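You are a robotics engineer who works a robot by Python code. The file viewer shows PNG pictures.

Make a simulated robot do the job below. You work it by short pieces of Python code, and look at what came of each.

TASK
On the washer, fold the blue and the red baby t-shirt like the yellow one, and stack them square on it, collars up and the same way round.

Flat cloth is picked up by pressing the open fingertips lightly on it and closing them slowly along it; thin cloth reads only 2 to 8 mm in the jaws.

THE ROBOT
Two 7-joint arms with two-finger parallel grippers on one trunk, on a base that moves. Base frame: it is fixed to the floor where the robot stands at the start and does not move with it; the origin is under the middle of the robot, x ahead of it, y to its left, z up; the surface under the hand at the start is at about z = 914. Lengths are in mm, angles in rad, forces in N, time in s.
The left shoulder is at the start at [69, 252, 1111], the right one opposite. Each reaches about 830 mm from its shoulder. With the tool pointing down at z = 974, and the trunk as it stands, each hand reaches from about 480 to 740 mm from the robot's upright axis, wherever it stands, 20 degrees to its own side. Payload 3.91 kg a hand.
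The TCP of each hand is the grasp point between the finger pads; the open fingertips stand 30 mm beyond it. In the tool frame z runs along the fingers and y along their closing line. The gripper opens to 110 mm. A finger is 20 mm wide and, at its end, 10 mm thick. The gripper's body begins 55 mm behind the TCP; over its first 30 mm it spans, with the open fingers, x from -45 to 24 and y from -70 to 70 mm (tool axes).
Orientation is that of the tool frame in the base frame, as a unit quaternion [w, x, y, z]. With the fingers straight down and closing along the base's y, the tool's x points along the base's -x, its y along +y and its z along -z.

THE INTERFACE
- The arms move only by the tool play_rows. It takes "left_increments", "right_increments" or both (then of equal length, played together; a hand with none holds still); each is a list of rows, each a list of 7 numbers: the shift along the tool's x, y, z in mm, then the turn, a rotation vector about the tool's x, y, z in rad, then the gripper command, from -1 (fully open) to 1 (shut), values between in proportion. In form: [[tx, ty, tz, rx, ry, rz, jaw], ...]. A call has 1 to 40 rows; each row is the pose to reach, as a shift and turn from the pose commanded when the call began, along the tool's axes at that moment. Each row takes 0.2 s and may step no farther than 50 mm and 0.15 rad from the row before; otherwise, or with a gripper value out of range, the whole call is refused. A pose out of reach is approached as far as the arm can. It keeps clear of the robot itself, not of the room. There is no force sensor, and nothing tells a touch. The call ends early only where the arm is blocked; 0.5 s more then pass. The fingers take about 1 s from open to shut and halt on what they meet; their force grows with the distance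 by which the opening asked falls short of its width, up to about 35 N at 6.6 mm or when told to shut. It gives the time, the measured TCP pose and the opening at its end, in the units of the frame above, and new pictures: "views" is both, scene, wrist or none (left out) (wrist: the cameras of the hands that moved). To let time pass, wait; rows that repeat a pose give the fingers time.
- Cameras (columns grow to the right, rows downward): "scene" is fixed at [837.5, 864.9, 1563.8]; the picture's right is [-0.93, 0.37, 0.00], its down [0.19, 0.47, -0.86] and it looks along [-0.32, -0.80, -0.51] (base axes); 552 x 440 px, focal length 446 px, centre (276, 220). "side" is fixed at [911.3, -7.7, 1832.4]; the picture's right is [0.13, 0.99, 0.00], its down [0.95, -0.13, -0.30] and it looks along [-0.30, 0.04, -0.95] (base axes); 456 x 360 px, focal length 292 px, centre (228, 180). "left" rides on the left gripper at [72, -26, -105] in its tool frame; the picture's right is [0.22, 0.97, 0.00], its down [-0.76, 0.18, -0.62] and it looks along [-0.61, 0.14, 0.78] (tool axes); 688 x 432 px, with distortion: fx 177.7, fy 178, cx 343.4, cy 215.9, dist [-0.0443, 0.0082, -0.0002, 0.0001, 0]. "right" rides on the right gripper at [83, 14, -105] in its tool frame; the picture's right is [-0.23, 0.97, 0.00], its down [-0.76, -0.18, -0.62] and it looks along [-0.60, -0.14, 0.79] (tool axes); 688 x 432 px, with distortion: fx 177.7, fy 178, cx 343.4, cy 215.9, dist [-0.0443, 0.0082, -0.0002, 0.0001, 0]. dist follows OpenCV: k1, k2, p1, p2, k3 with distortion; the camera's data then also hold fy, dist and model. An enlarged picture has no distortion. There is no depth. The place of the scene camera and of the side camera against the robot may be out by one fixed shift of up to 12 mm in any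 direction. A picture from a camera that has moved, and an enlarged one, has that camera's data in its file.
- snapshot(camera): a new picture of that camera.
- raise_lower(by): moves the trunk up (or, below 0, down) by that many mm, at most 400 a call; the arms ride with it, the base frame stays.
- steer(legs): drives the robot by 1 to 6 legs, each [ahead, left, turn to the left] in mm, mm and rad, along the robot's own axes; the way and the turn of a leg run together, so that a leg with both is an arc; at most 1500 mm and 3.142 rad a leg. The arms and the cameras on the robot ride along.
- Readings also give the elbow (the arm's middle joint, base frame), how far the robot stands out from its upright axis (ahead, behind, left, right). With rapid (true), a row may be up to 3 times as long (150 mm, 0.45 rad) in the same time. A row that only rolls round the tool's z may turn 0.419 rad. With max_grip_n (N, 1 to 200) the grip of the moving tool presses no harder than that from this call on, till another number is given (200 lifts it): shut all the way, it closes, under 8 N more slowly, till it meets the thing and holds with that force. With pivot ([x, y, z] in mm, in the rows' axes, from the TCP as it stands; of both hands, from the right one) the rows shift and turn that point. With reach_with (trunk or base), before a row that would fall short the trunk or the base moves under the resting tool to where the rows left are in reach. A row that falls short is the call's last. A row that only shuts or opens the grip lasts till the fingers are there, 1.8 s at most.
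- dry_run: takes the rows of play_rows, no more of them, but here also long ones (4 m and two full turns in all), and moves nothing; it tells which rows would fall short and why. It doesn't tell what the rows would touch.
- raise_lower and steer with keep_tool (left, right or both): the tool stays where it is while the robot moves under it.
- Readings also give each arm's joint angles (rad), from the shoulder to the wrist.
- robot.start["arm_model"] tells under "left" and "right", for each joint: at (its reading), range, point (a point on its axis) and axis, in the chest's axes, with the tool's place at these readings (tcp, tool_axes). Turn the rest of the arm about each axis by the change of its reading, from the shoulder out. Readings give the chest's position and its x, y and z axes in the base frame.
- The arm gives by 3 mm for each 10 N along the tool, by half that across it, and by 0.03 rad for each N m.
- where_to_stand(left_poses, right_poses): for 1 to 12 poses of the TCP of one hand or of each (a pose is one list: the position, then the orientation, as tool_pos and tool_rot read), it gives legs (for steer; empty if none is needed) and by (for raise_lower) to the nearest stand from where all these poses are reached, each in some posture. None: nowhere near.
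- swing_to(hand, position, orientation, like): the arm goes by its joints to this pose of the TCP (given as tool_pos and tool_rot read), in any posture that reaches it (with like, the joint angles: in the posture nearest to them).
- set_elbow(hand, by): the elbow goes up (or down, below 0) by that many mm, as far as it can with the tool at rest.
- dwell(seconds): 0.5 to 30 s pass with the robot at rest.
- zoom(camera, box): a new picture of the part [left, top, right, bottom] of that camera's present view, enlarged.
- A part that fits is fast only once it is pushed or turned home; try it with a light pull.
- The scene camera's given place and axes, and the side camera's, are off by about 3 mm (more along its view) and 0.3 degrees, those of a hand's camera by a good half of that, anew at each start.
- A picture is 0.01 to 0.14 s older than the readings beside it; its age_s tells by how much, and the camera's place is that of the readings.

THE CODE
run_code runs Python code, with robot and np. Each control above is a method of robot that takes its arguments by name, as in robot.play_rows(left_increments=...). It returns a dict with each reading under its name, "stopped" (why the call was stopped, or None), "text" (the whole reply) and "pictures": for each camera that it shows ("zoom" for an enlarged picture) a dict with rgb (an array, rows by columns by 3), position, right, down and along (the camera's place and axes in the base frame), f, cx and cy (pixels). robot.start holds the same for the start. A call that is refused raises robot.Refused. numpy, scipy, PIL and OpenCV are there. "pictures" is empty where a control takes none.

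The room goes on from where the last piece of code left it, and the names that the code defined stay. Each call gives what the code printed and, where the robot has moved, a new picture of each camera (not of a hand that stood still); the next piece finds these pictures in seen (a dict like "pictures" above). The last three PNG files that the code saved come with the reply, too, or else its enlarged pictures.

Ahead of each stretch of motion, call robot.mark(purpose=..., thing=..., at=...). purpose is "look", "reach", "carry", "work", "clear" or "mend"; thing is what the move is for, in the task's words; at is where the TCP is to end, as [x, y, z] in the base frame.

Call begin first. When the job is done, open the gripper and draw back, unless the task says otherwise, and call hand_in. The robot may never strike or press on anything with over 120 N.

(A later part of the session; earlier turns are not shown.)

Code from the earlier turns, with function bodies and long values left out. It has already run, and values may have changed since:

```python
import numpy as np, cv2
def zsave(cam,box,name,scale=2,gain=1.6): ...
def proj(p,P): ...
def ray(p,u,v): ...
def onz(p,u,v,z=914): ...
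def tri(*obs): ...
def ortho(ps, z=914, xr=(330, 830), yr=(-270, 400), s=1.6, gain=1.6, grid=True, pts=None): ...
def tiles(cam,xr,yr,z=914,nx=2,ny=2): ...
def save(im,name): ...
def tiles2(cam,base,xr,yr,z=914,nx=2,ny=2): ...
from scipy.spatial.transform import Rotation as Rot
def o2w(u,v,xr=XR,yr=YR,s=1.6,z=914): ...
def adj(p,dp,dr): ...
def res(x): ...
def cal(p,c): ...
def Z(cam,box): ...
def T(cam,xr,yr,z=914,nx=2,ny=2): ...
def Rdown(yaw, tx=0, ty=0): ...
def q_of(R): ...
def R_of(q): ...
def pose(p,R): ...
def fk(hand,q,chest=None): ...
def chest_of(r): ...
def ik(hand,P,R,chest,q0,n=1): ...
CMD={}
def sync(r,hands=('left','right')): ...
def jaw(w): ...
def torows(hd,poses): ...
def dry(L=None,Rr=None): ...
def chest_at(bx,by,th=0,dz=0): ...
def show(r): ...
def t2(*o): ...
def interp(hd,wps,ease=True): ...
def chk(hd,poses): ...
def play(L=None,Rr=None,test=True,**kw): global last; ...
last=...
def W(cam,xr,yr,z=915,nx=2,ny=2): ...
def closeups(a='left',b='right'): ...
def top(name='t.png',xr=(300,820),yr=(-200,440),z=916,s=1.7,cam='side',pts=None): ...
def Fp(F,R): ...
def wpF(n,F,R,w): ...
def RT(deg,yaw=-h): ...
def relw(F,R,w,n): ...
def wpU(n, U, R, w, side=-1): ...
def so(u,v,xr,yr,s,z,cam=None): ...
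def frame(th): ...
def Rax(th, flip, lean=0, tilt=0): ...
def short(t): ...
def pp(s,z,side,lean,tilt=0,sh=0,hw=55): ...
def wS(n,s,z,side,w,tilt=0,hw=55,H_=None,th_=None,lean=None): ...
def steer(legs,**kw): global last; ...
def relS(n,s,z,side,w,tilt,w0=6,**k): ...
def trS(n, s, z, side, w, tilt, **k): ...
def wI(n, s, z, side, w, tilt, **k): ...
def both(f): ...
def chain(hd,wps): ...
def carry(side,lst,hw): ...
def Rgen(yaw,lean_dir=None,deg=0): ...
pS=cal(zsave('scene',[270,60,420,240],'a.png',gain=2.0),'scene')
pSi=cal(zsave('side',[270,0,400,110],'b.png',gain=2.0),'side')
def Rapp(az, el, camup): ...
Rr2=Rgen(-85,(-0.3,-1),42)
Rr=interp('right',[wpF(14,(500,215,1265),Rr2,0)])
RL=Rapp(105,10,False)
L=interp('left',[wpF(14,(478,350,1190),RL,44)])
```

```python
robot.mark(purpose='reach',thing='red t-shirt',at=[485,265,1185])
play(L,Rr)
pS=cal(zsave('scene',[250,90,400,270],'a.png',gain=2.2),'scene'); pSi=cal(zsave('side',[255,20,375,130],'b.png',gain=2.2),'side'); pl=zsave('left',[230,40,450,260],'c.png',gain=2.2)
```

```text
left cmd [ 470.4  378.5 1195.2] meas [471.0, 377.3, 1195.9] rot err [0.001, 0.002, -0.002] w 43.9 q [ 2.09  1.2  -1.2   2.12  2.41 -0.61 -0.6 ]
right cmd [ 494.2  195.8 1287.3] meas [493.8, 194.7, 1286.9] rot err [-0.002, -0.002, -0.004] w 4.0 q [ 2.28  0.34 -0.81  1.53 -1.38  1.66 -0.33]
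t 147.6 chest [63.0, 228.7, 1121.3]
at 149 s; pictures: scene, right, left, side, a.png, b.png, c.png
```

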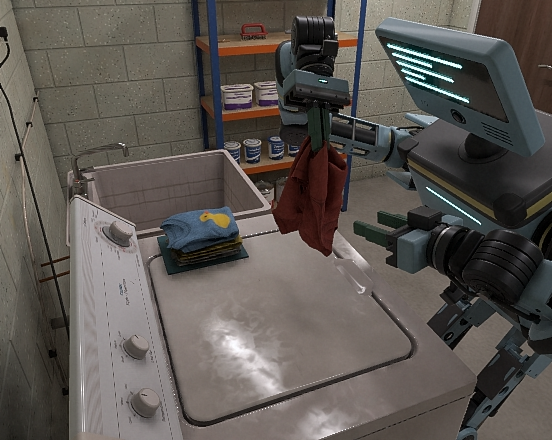

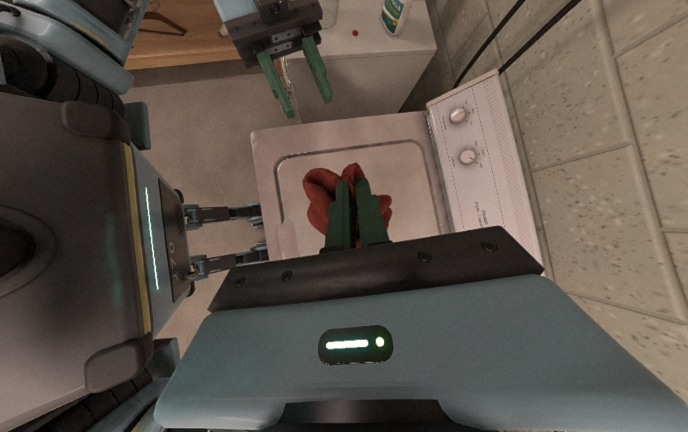

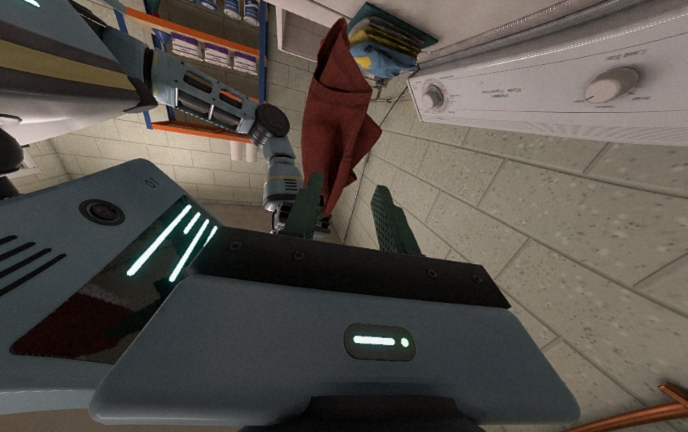

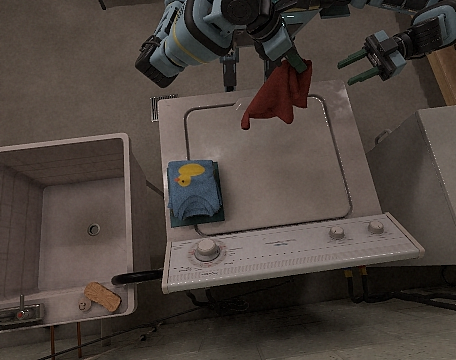

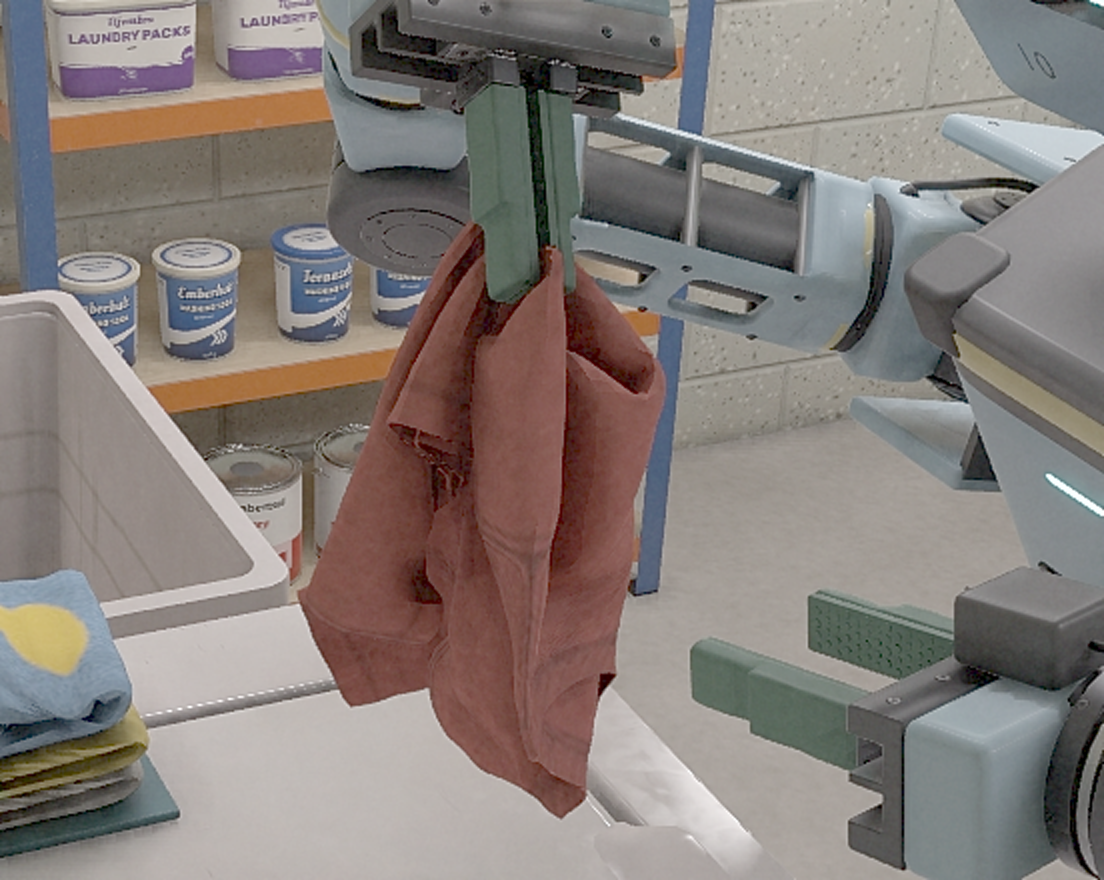

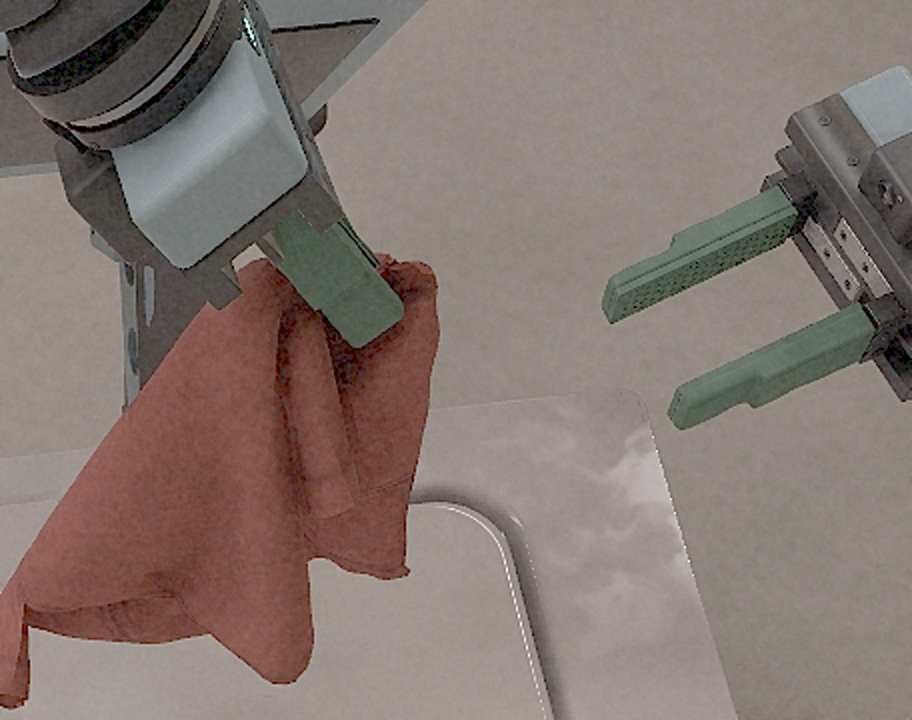

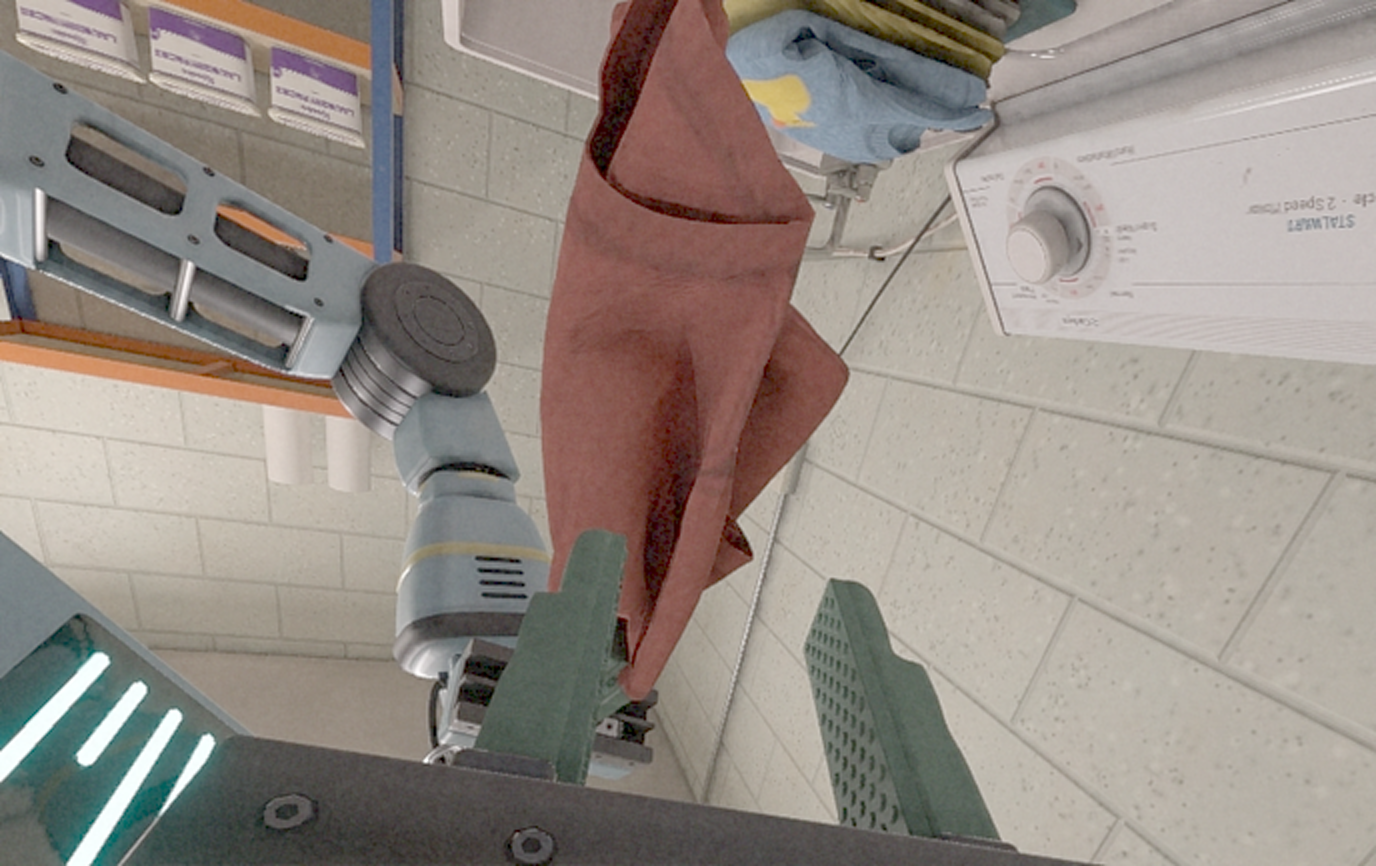

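```python
print('sh',t2((pl,720,472),(pS,534,553),(pSi,413,478)))
print('sh L+S',t2((pl,720,472),(pS,534,553)),t2((pl,720,472),(pSi,413,478)))
print('tipA',t2((pl,813,218),(pSi,409,572)))
print('neck',t2((pl,590,158),(pS,615,675)))
print('hem corner',t2((pl,752,556),(pS,390,425)))
print('armhole back',t2((pS,480,528),(pSi,358,498)))
pr=zsave('right',[290,140,410,240],'a.png',gain=2.2)
```

```text
sh (array([ 509.3,  246.9, 1181.2]), [0.9, 2.1, 2.3])
sh L+S (array([ 508.2,  245.9, 1181.5]), [1.1, 1.1]) (array([ 509.6,  247.5, 1179.9]), [1.3, 1.3])
tipA (array([ 510.7,  266.8, 1104. ]), [1.2, 1.2])
neck (array([ 453.3,  217.6, 1100.3]), [1.5, 1.5])
hem corner (array([ 548.1,  205.7, 1222.2]), [0.6, 0.6])
armhole back (array([ 518.8,  223.3, 1183.4]), [0.4, 0.4])
at 149 s; pictures: a.png
```

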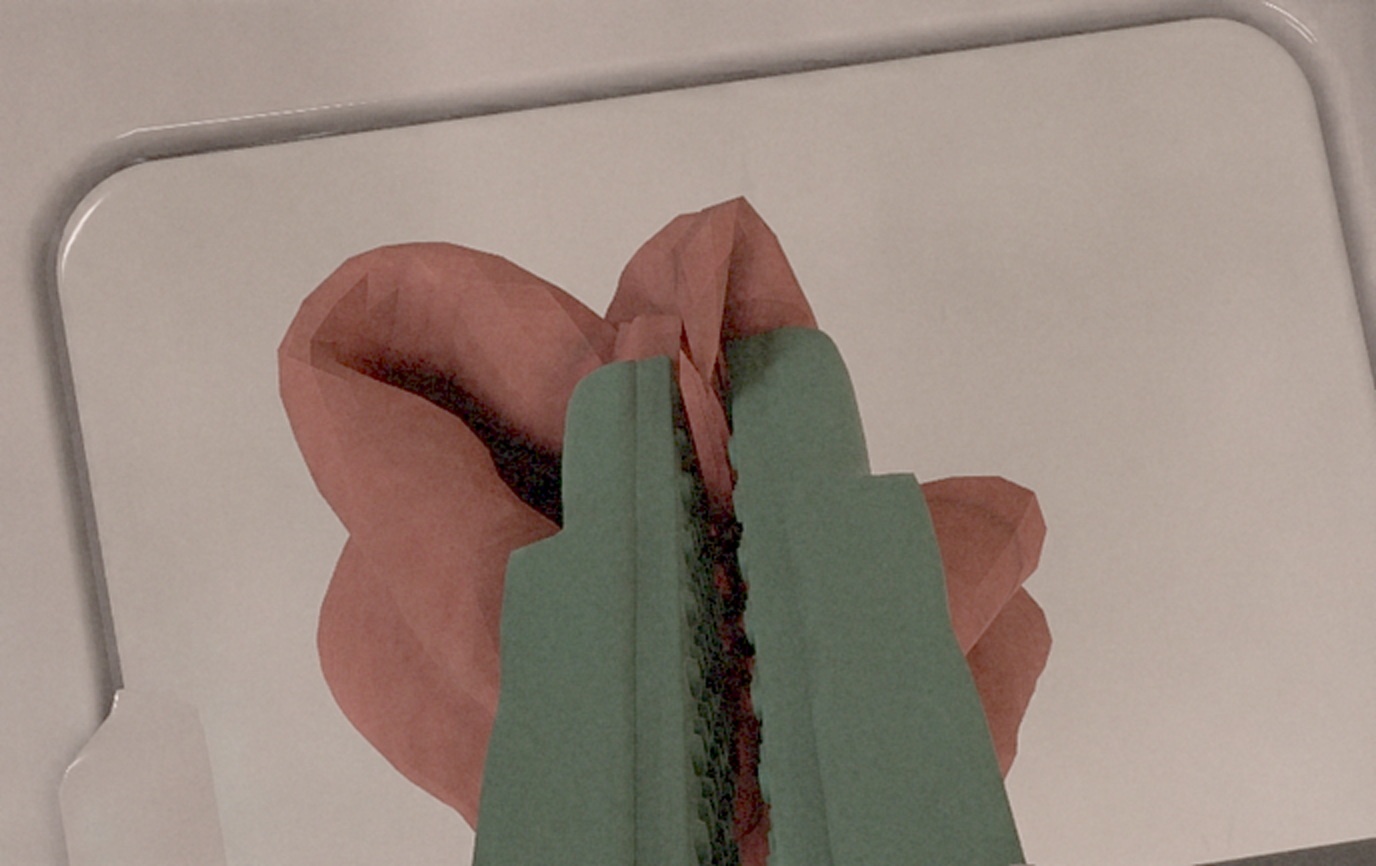

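```python
RL=Rapp(90,-8,False)
L=interp('left',[wpF(5,(507,275,1181),RL,32),wpF(4,(507.5,227,1187),RL,32)]); print(chk('left',L))
play(L); closeups(); zsave('scene',[270,130,380,240],'a.png',gain=2.2);
```

```text
(np.float64(22.3), 0.082)
left cmd [ 507.5  256.7 1182.8] meas [507.5, 255.1, 1183.0] rot err [0.003, -0.002, 0.0] w 31.7 q [ 1.65  0.66 -0.86  1.88  2.39 -0.61 -0.86]
t 151.4 chest [63.2, 229.1, 1120.7]
at 152 s; pictures: scene, left, side, w.png, a.png
```

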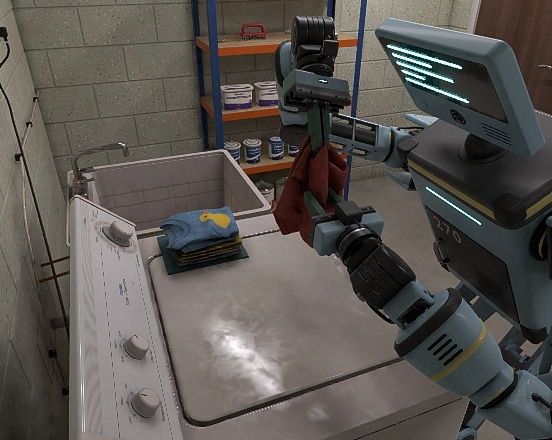

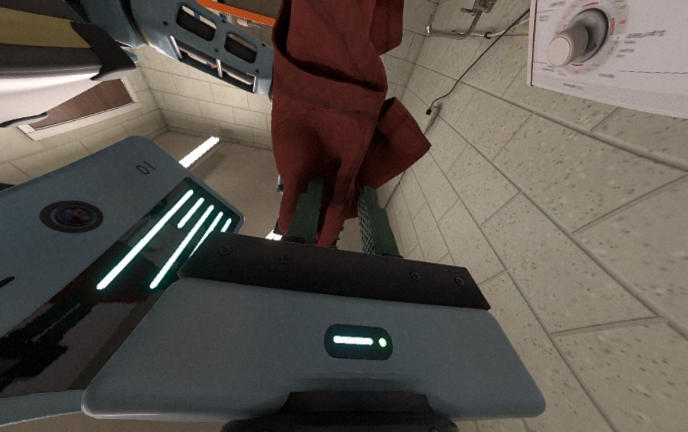

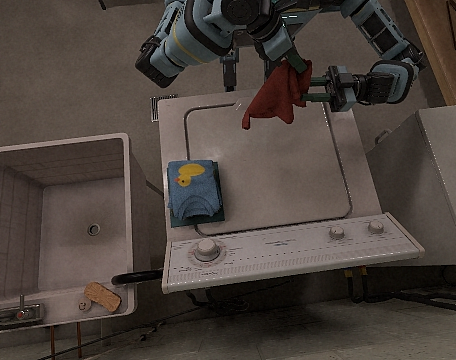

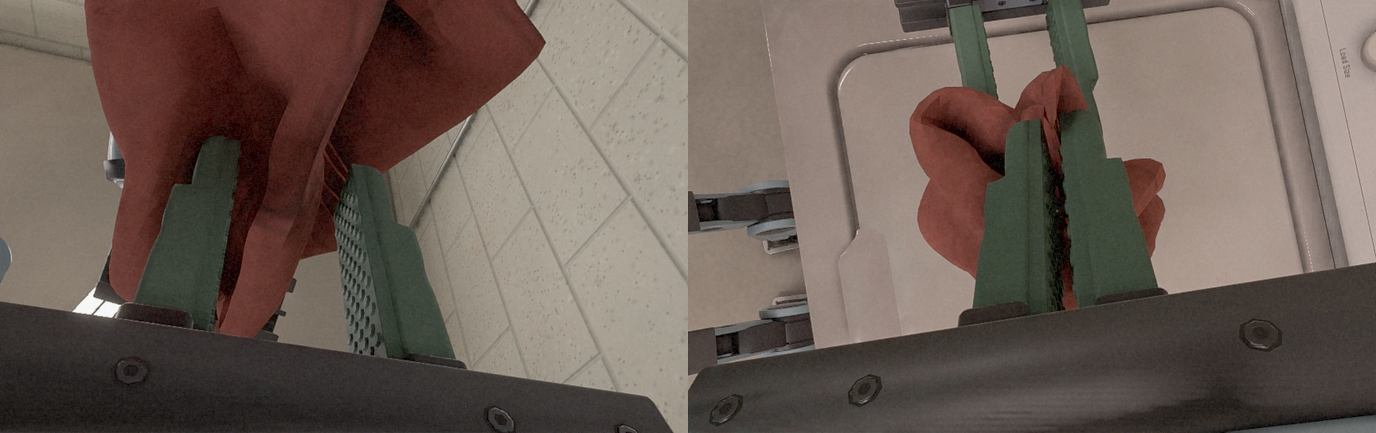

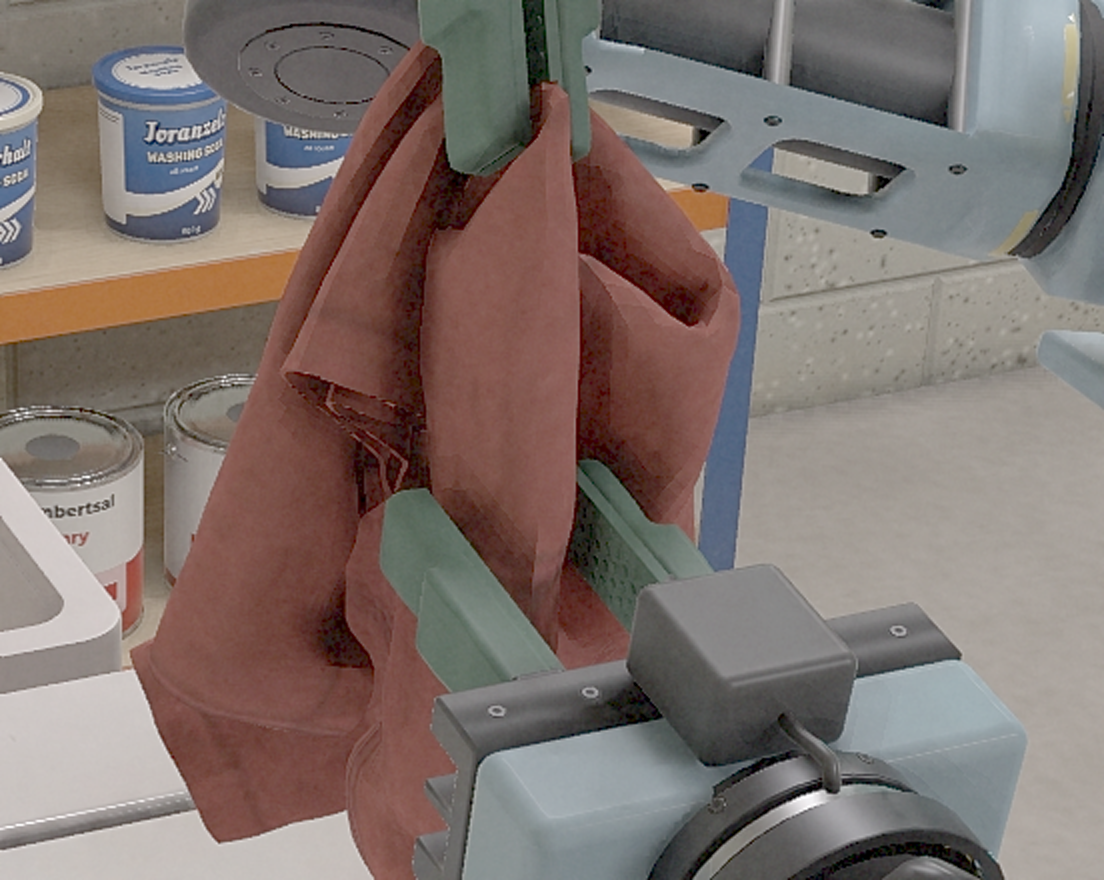

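```python
print(last['left_elbow'],last['right_elbow'])
robot.mark(purpose='work',thing='red t-shirt',at=list(CMD['left'][0]))
play(interp('left',[(1,None,None,0)]))
```

```text
[346.0, 664.9, 1015.1] [384.9, -119.0, 1197.9]
left cmd [ 507.5  256.7 1182.8] meas [507.5, 255.4, 1183.0] rot err [0.003, -0.002, 0.0] w 2.6 q [ 1.65  0.67 -0.86  1.88  2.39 -0.61 -0.86]
t 152.5 chest [63.1, 229.2, 1120.7]
at 153 s; pictures: scene, left, side
```

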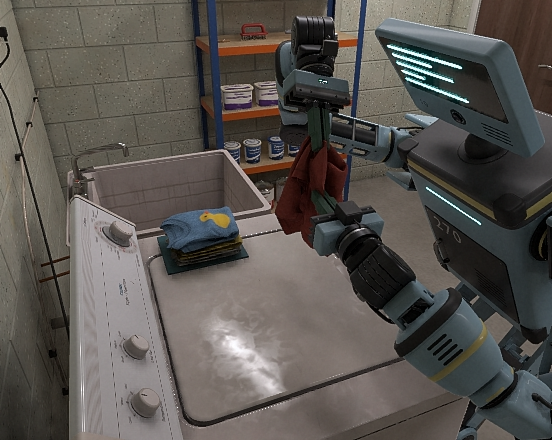

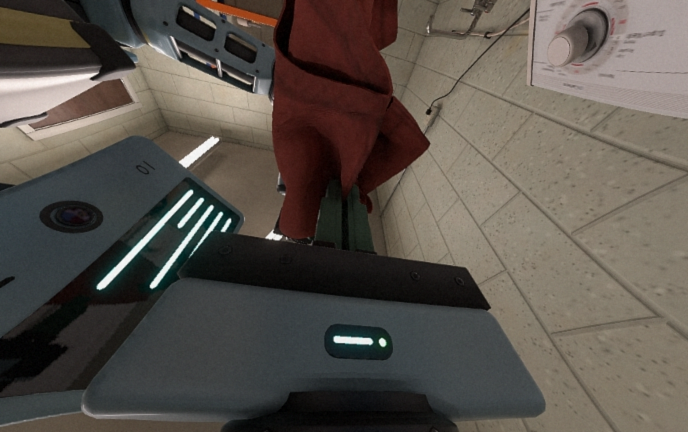

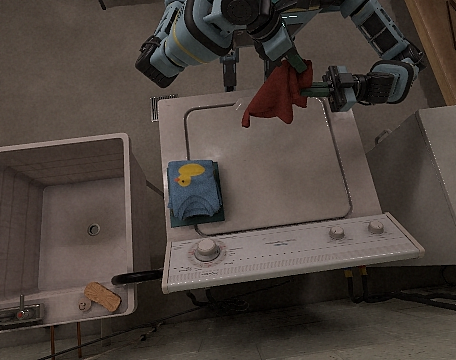

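```python
def az(d): return (np.cos(np.radians(d)),np.sin(np.radians(d)))
RR0=CMD['right'][1]
Rr=interp('right',[wpF(3,(500,195,1250),RR0,0),wpF(3,(500,185,1252),RR0,50),wpF(5,(470,100,1270),Rgen(-55,az(245),45),50),wpF(9,(440,90,1200),Rgen(10,az(225),55),44),wpF(4,(440,120,1150),Rapp(215,15,False),44)])
RL0=CMD['left'][1]
L=interp('left',[(6,None,RL0,0),wpF(5,(520,262,1235),Rgen(-75,az(95),70),0),wpF(7,(560,290,1300),Rgen(-25,az(120),50),0),wpF(6,(590,300,1330),Rgen(25,az(150),40),0)])
print(chk('left',L),chk('right',Rr),dry(L,Rr)['text'])
```

```text
(np.float64(18.7), 0.138) (np.float64(25.4), 0.164) right hand would fall short: row 23, 24 (row 23: joint 4 at its end (1 is at the shoulder); short by 20.0 mm and 0.157 rad; the last pose is in reach with the trunk moved by -100.0 mm; with reach_with the robot looks for a place from which the rows are in reach)
at 153 s; pictures: scene, side
```

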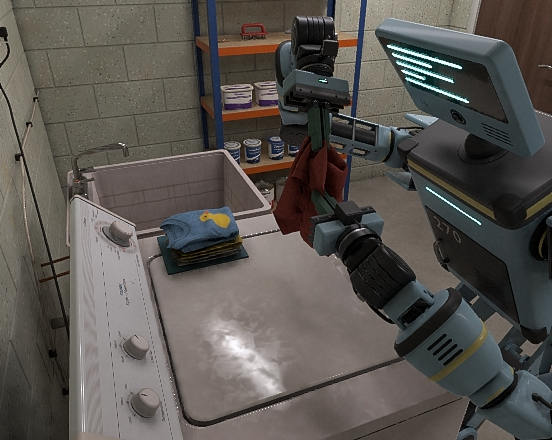

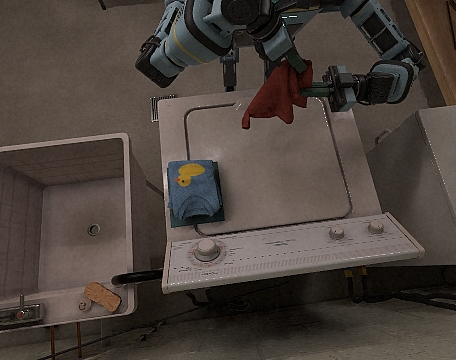

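```python
Rr=interp('right',[wpF(3,(500,195,1250),RR0,0),wpF(3,(500,185,1252),RR0,50),wpF(5,(480,100,1270),Rgen(-55,az(245),45),50),wpF(9,(480,90,1210),Rgen(10,az(235),55),44),wpF(5,(495,130,1165),Rapp(230,22,False),44)])
L=interp('left',[(6,None,RL0,0),wpF(5,(520,262,1235),Rgen(-75,az(95),70),0),wpF(7,(560,290,1300),Rgen(-25,az(120),50),0),wpF(7,(590,300,1330),Rgen(30,az(150),40),0)])
print(chk('left',L),chk('right',Rr))
robot.mark(purpose='work',thing='red t-shirt',at=list(L[-1][0]))
play(L,Rr); print(last['left_elbow'],last['right_elbow'])
pS=cal(zsave('scene',[200,70,420,330],'a.png',gain=2.2),'scene'); pSi=cal(zsave('side',[250,30,420,170],'b.png',gain=2.2),'side'); pr=zsave('right',[200,0,480,260],'c.png',gain=2.2)
```

```text
(np.float64(18.7), 0.129) (np.float64(24.7), 0.156)
Traceback (most recent call last):
  File "code71", line 5, in <module>
    play(L,Rr); print(last['left_elbow'],last['right_elbow'])
    ~~~~^^^^^^
  File "code18", line 26, in play
    last=robot.play_rows(**kw)
Refused: row 21 steps farther than a row can; nothing moved
at 153 s; pictures: scene, side
```

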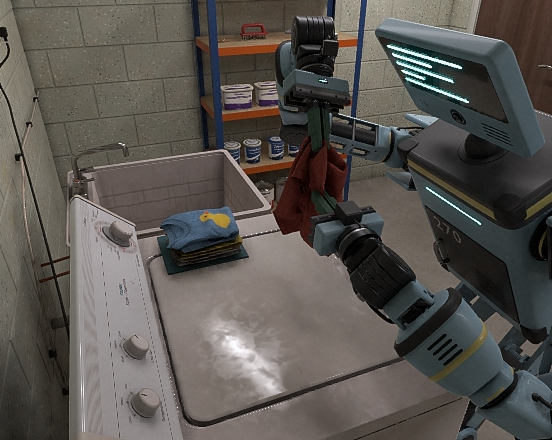

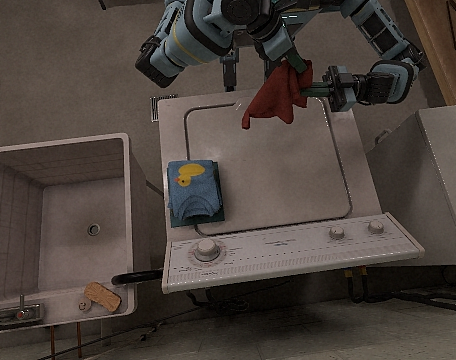

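```python
Rr=interp('right',[wpF(3,(500,195,1250),RR0,0),wpF(3,(500,185,1252),RR0,50),wpF(5,(480,100,1270),Rgen(-55,az(245),45),50),wpF(9,(480,90,1210),Rgen(10,az(235),55),44),wpF(6,(495,130,1165),Rapp(230,22,False),44)])
L=interp('left',[(6,None,RL0,0),wpF(5,(520,262,1235),Rgen(-75,az(95),70),0),wpF(7,(560,290,1300),Rgen(-25,az(120),50),0),wpF(8,(590,300,1330),Rgen(30,az(150),40),0)])
print(chk('left',L),chk('right',Rr))
play(L,Rr); print(last['left_elbow'],last['right_elbow'])
pS=cal(zsave('scene',[200,70,420,330],'a.png',gain=2.2),'scene'); pSi=cal(zsave('side',[250,30,420,170],'b.png',gain=2.2),'side'); pr=zsave('right',[200,0,480,260],'c.png',gain=2.2)
```

```text
(np.float64(18.7), 0.118) (np.float64(24.7), 0.135)
left cmd [ 573.3  309.6 1353. ] meas [573.3, 308.5, 1353.8] rot err [-0.0, 0.0, 0.001] w 2.6 q [ 2.73  0.39 -1.34  1.24  1.72 -1.57  1.52]
right cmd [ 477.1  108.7 1176.2] meas [476.7, 108.0, 1175.8] rot err [-0.004, -0.003, -0.005] w 44.6 q [ 1.67  0.77 -0.56  2.3  -1.88  1.24 -2.67]
t 158.8 chest [62.7, 228.8, 1121.5]
[334.1, 576.0, 1312.0] [313.1, -248.0, 1038.2]
at 160 s; pictures: scene, right, left, side, a.png, b.png, c.png
```

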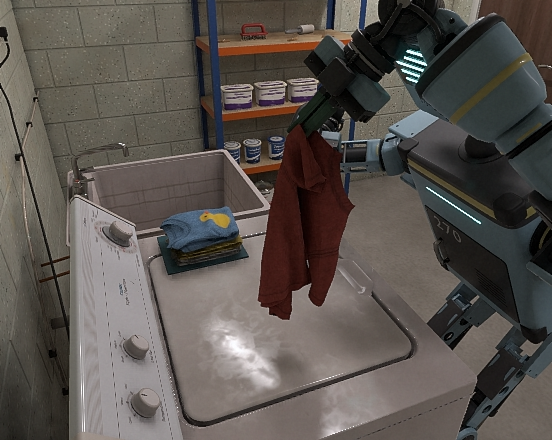

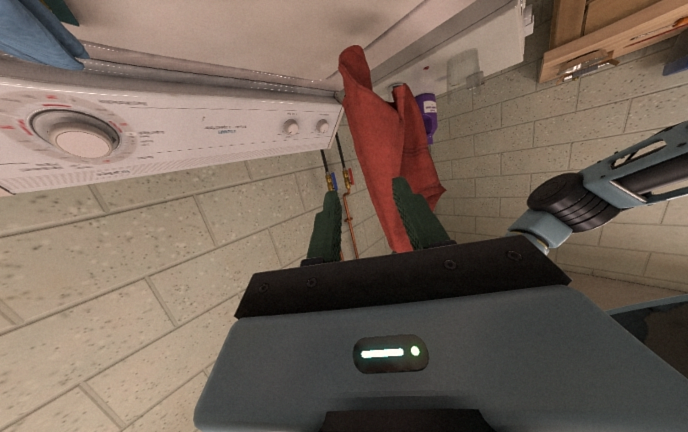

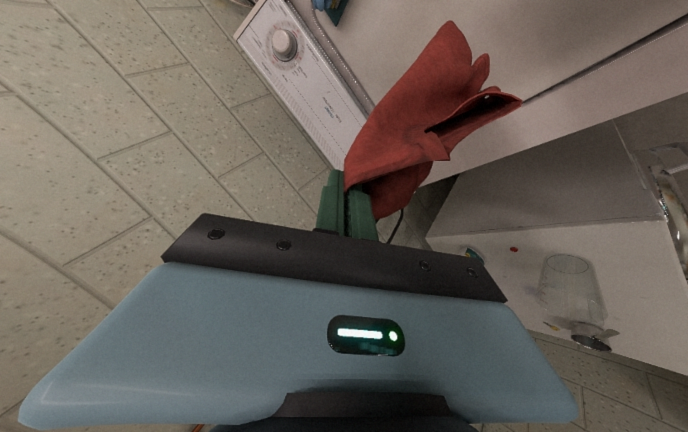

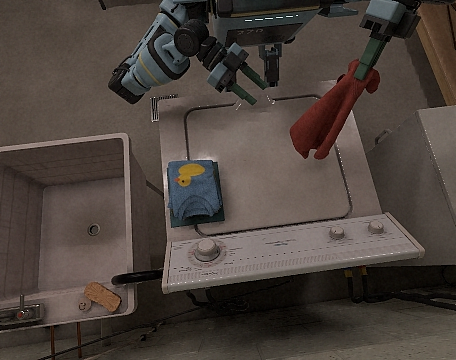

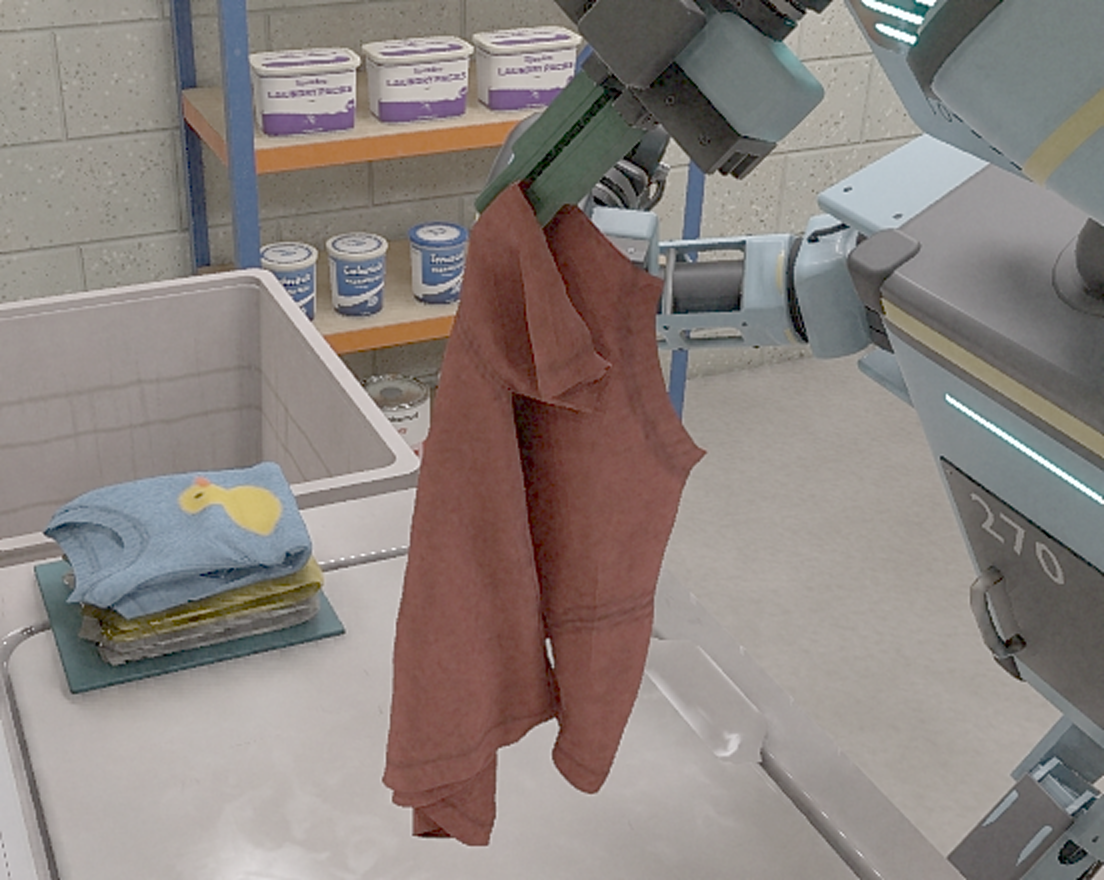

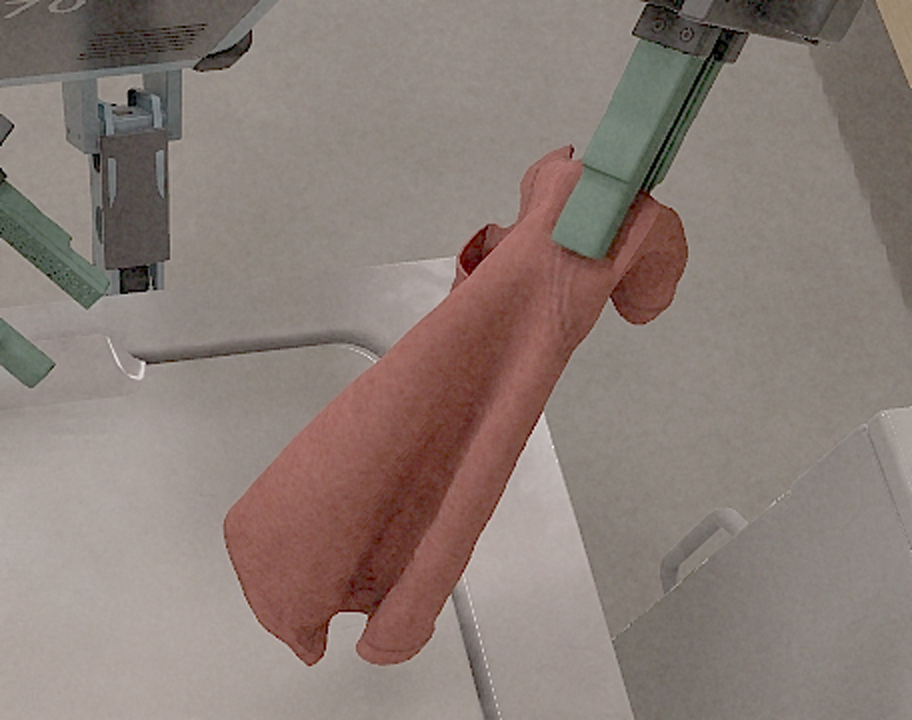

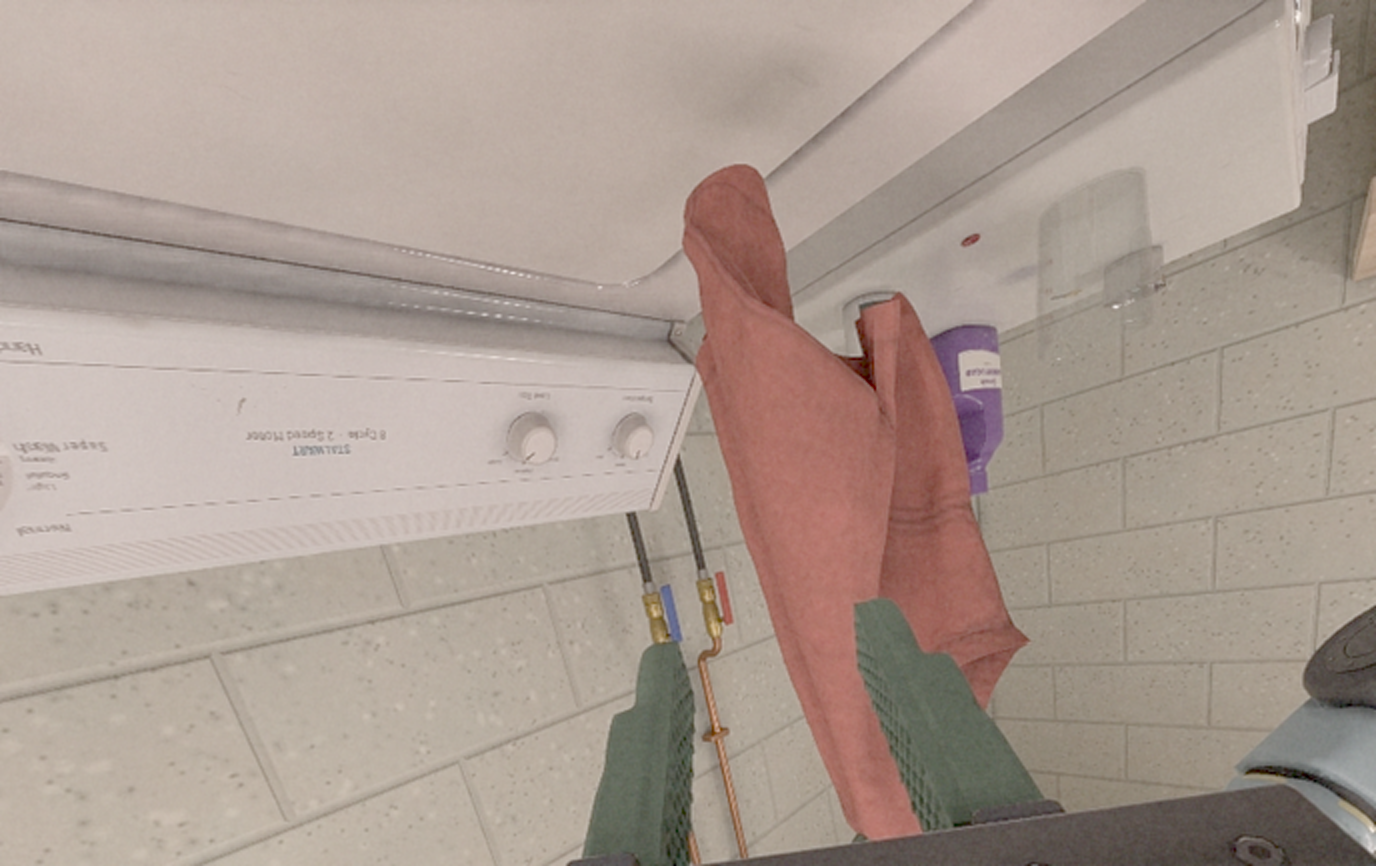

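```python
print('shB',t2((pS,653,601),(pr,970,502)))
print('tipB',t2((pS,706,452),(pr,1029,642)))
print('cuffB',t2((pS,598,793),(pr,902,293)))
print('armhole mid (seam on plane?)',t2((pS,600,616),(pr,925,516)))
pl=zsave('left',[330,10,540,230],'a.png',gain=2.2)
print('tipB L',tri((pS,706/2,452/2),(seen['left'],522,101)))
```

```text
shB (array([ 513.8,  324.8, 1138. ]), [3.4, 3.4])
tipB (array([ 489.4,  321.3, 1213. ]), [4.0, 4.0])
cuffB (array([ 542.1,  333.4, 1030.8]), [3.4, 3.4])
armhole mid (seam on plane?) (array([ 542. ,  328.1, 1139.2]), [0.7, 0.7])
tipB L (array([ 494.8,  332.7, 1223. ]), [1.0, 1.0])
at 160 s; pictures: a.png
```

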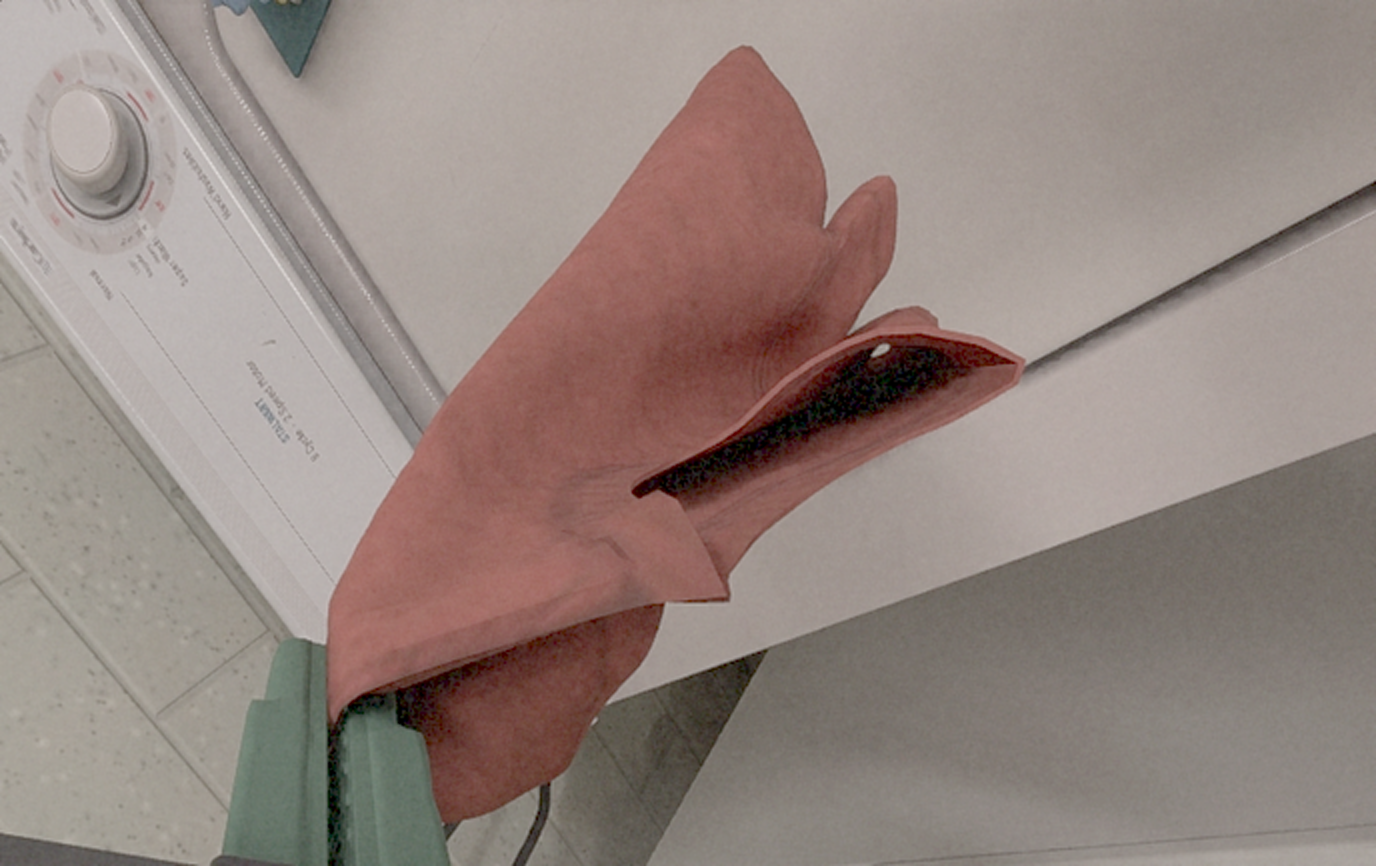

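```python
RLp=Rgen(58,az(160),42); RRg=Rapp(213,0,False)
def ch(w): return [(P,R,jaw(wd or 0)) for n,P,R,wd in w]
def lay(y,z,tl=0,lf=25,ln=10,c=570,hw=111,ly=0):
    Rl=Rot.from_rotvec([np.radians(tl),0,0]).as_matrix()@Rgen(0,(-1,0),lf); Rn=Rot.from_rotvec([np.radians(tl),0,0]).as_matrix()@Rgen(0,(-1,0),ln)
    return wpF(1,(c+hw,y,z),Rl,0),wpF(1,(c-hw,y,z),Rn,0)
print(lay(0,0,20)[0][2][:,2])
for sh in (0,):
    seq=[lay(340,1250,0,38,30),lay(400,1220,0,35,25),lay(370,1185,5,33,22),lay(280,1120,10,28,15),lay(180,1030,12,22,8),lay(93,928,15,15,0)]
    L=ch([wpF(1,(630,290,1330),RLp,0)]*2+[s[0] for s in seq]); Rr=ch([wpF(1,(501,249,1140),RRg,0),wpF(1,(568,293,1140),RRg,0)]+[s[1] for s in seq])
    print(dry(L,Rr)['text'])
```

```text
[ 0.42  0.31 -0.85]
left hand would fall short: row 7, 8 (row 7: the arm would meet the robot's body; short by 27.0 mm and 0.017 rad; no clear posture reaches the last pose from here; it does with the base 0.0 mm ahead and -200.0 to the left; with reach_with the robot looks for a place from which the rows are in reach)
right hand would fall short: row 1, 2, 3, 4, 5 (row 1: joint 5 at its end (1 is at the shoulder); short by 21.0 mm and 0.07 rad; another posture of the arm reaches the last pose; with reach_with the robot looks for a place from which the rows are in reach)
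at 160 s; pictures: scene, side
```

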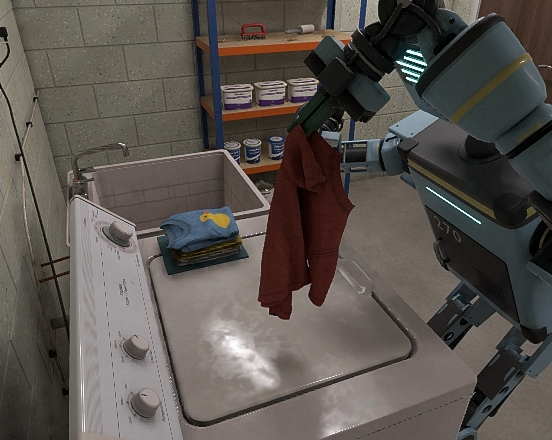

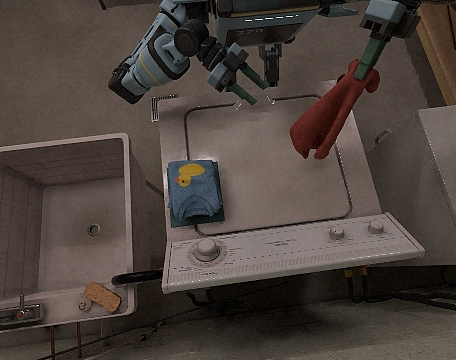

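```python
for azm,el,Bp in [(228,15,(552,229,1142)),(228,22,(552,229,1142)),(220,22,(552,200,1142)),(232,12,(560,215,1142))]:
    Rg=Rapp(azm,el,False); z_=Rg[:,2]; B=np.array(Bp,float)
    L=ch([wpF(1,(625,260,1330),Rgen(75,az(165),42),0)]*2); Rr=ch([wpF(1,B-55*z_,Rg,0),wpF(1,B+20*z_,Rg,0)])
    print(azm,el,short(dry(L,Rr)['text']))
Rg=Rapp(228,18,False); B=np.array((552,229,1142.))
L0=[wpF(1,(625,260,1330),Rgen(75,az(165),42),0)]; R0_=[wpF(1,B,Rg,0)]
for seq in ([(260,1250,0,38,25),(300,1220,0,35,20),(340,1215,0,35,15),(370,1210,0,35,15),(400,1210,0,35,15)],
            [(260,1250,0,38,25),(280,1120,0,28,10),(240,1080,0,25,8),(210,1060,0,25,8),(180,1030,0,22,5),(150,1000,0,22,5)],
            [(260,1250,0,38,25),(340,1100,0,28,10),(370,1080,0,25,8),(400,1060,0,25,8)],
            [(260,1250,0,38,25),(300,1000,0,20,5),(280,930,10,15,0),(250,930,10,15,0),(220,930,10,15,0),(190,930,10,15,0)]):
    s=[lay(*q) for q in seq]
    print(seq,short(dry(ch(L0+[q[0] for q in s]),ch(R0_+[q[1] for q in s]))['text']))
```

```text
228 15 OK
228 22 OK
220 22 OK
232 12 OK
[(260, 1250, 0, 38, 25), (300, 1220, 0, 35, 20), (340, 1215, 0, 35, 15), (370, 1210, 0, 35, 15), (400, 1210, 0, 35, 15)] right hand would fall short: row 2, 4, 5, 6 (row 2: the arm would meet the robot's body; short by 36.0 mm
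[(260, 1250, 0, 38, 25), (280, 1120, 0, 28, 10), (240, 1080, 0, 25, 8), (210, 1060, 0, 25, 8), (180, 1030, 0, 22, 5), (150, 1000, 0, 22, 5)] right hand would fall short: row 2 (row 2: the arm would meet the robot's body; short by 36.0 mm
[(260, 1250, 0, 38, 25), (340, 1100, 0, 28, 10), (370, 1080, 0, 25, 8), (400, 1060, 0, 25, 8)] right hand would fall short: row 2, 4, 5 (row 2: the arm would meet the robot's body; short by 36.0 mm
[(260, 1250, 0, 38, 25), (300, 1000, 0, 20, 5), (280, 930, 10, 15, 0), (250, 930, 10, 15, 0), (220, 930, 10, 15, 0), (190, 930, 10, 15, 0)] left hand would fall short: row 7 (row 7: the arm would meet the robot's body; short by 6.0 mm | right hand would fall short: row 2 (row 2: the arm would meet the robot's body; short by 36.0 mm
at 160 s; pictures: scene, side
```

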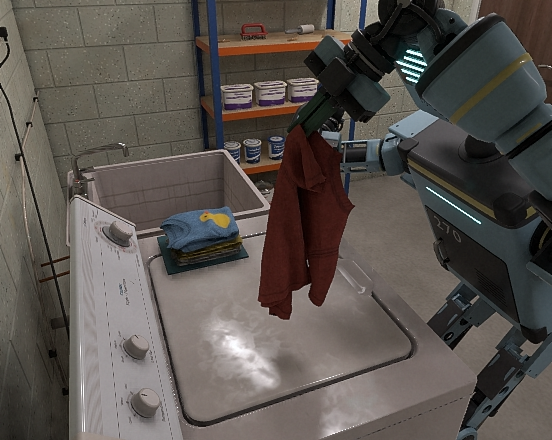

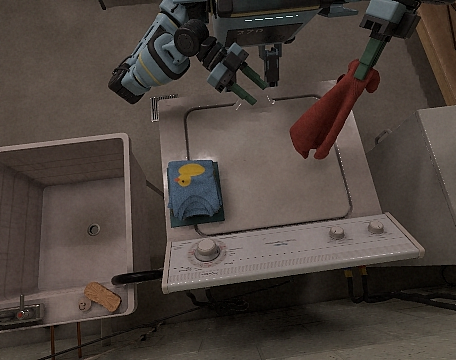

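```python
Rg=Rapp(228,16,False); B=np.array((552,229,1142.))
L=interp('left',[wpF(10,(625,260,1330),Rgen(75,az(165),42),0)])
Rr=interp('right',[wpF(10,B-65*Rg[:,2],Rg,44)])
robot.mark(purpose='reach',thing='red t-shirt',at=list(Fp(B+20*Rg[:,2],Rg)))
play(L,Rr); print(last['left_elbow'],last['right_elbow'])
pS=cal(zsave('scene',[200,110,370,310],'a.png',gain=2.2),'scene'); pl=zsave('left',[300,10,540,230],'b.png',gain=2.2); pr=zsave('right',[230,20,480,260],'c.png',gain=2.2)
```

```text
left cmd [ 605.6  265.2 1352.3] meas [606.1, 263.9, 1352.5] rot err [0.003, 0.001, 0.002] w 2.6 q [ 2.73  0.19 -1.37  1.06  1.53 -1.58  2.25]
right cmd [ 490.9  161.1 1168.2] meas [490.5, 159.9, 1168.1] rot err [-0.0, 0.005, 0.005] w 44.6 q [ 1.65  0.63 -0.66  2.31 -2.15  1.19 -2.56]
t 162.4 chest [62.7, 229.0, 1121.9]
[343.9, 510.0, 1320.1] [339.1, -206.9, 1019.0]
at 164 s; pictures: scene, right, left, side, a.png, b.png, c.png
```

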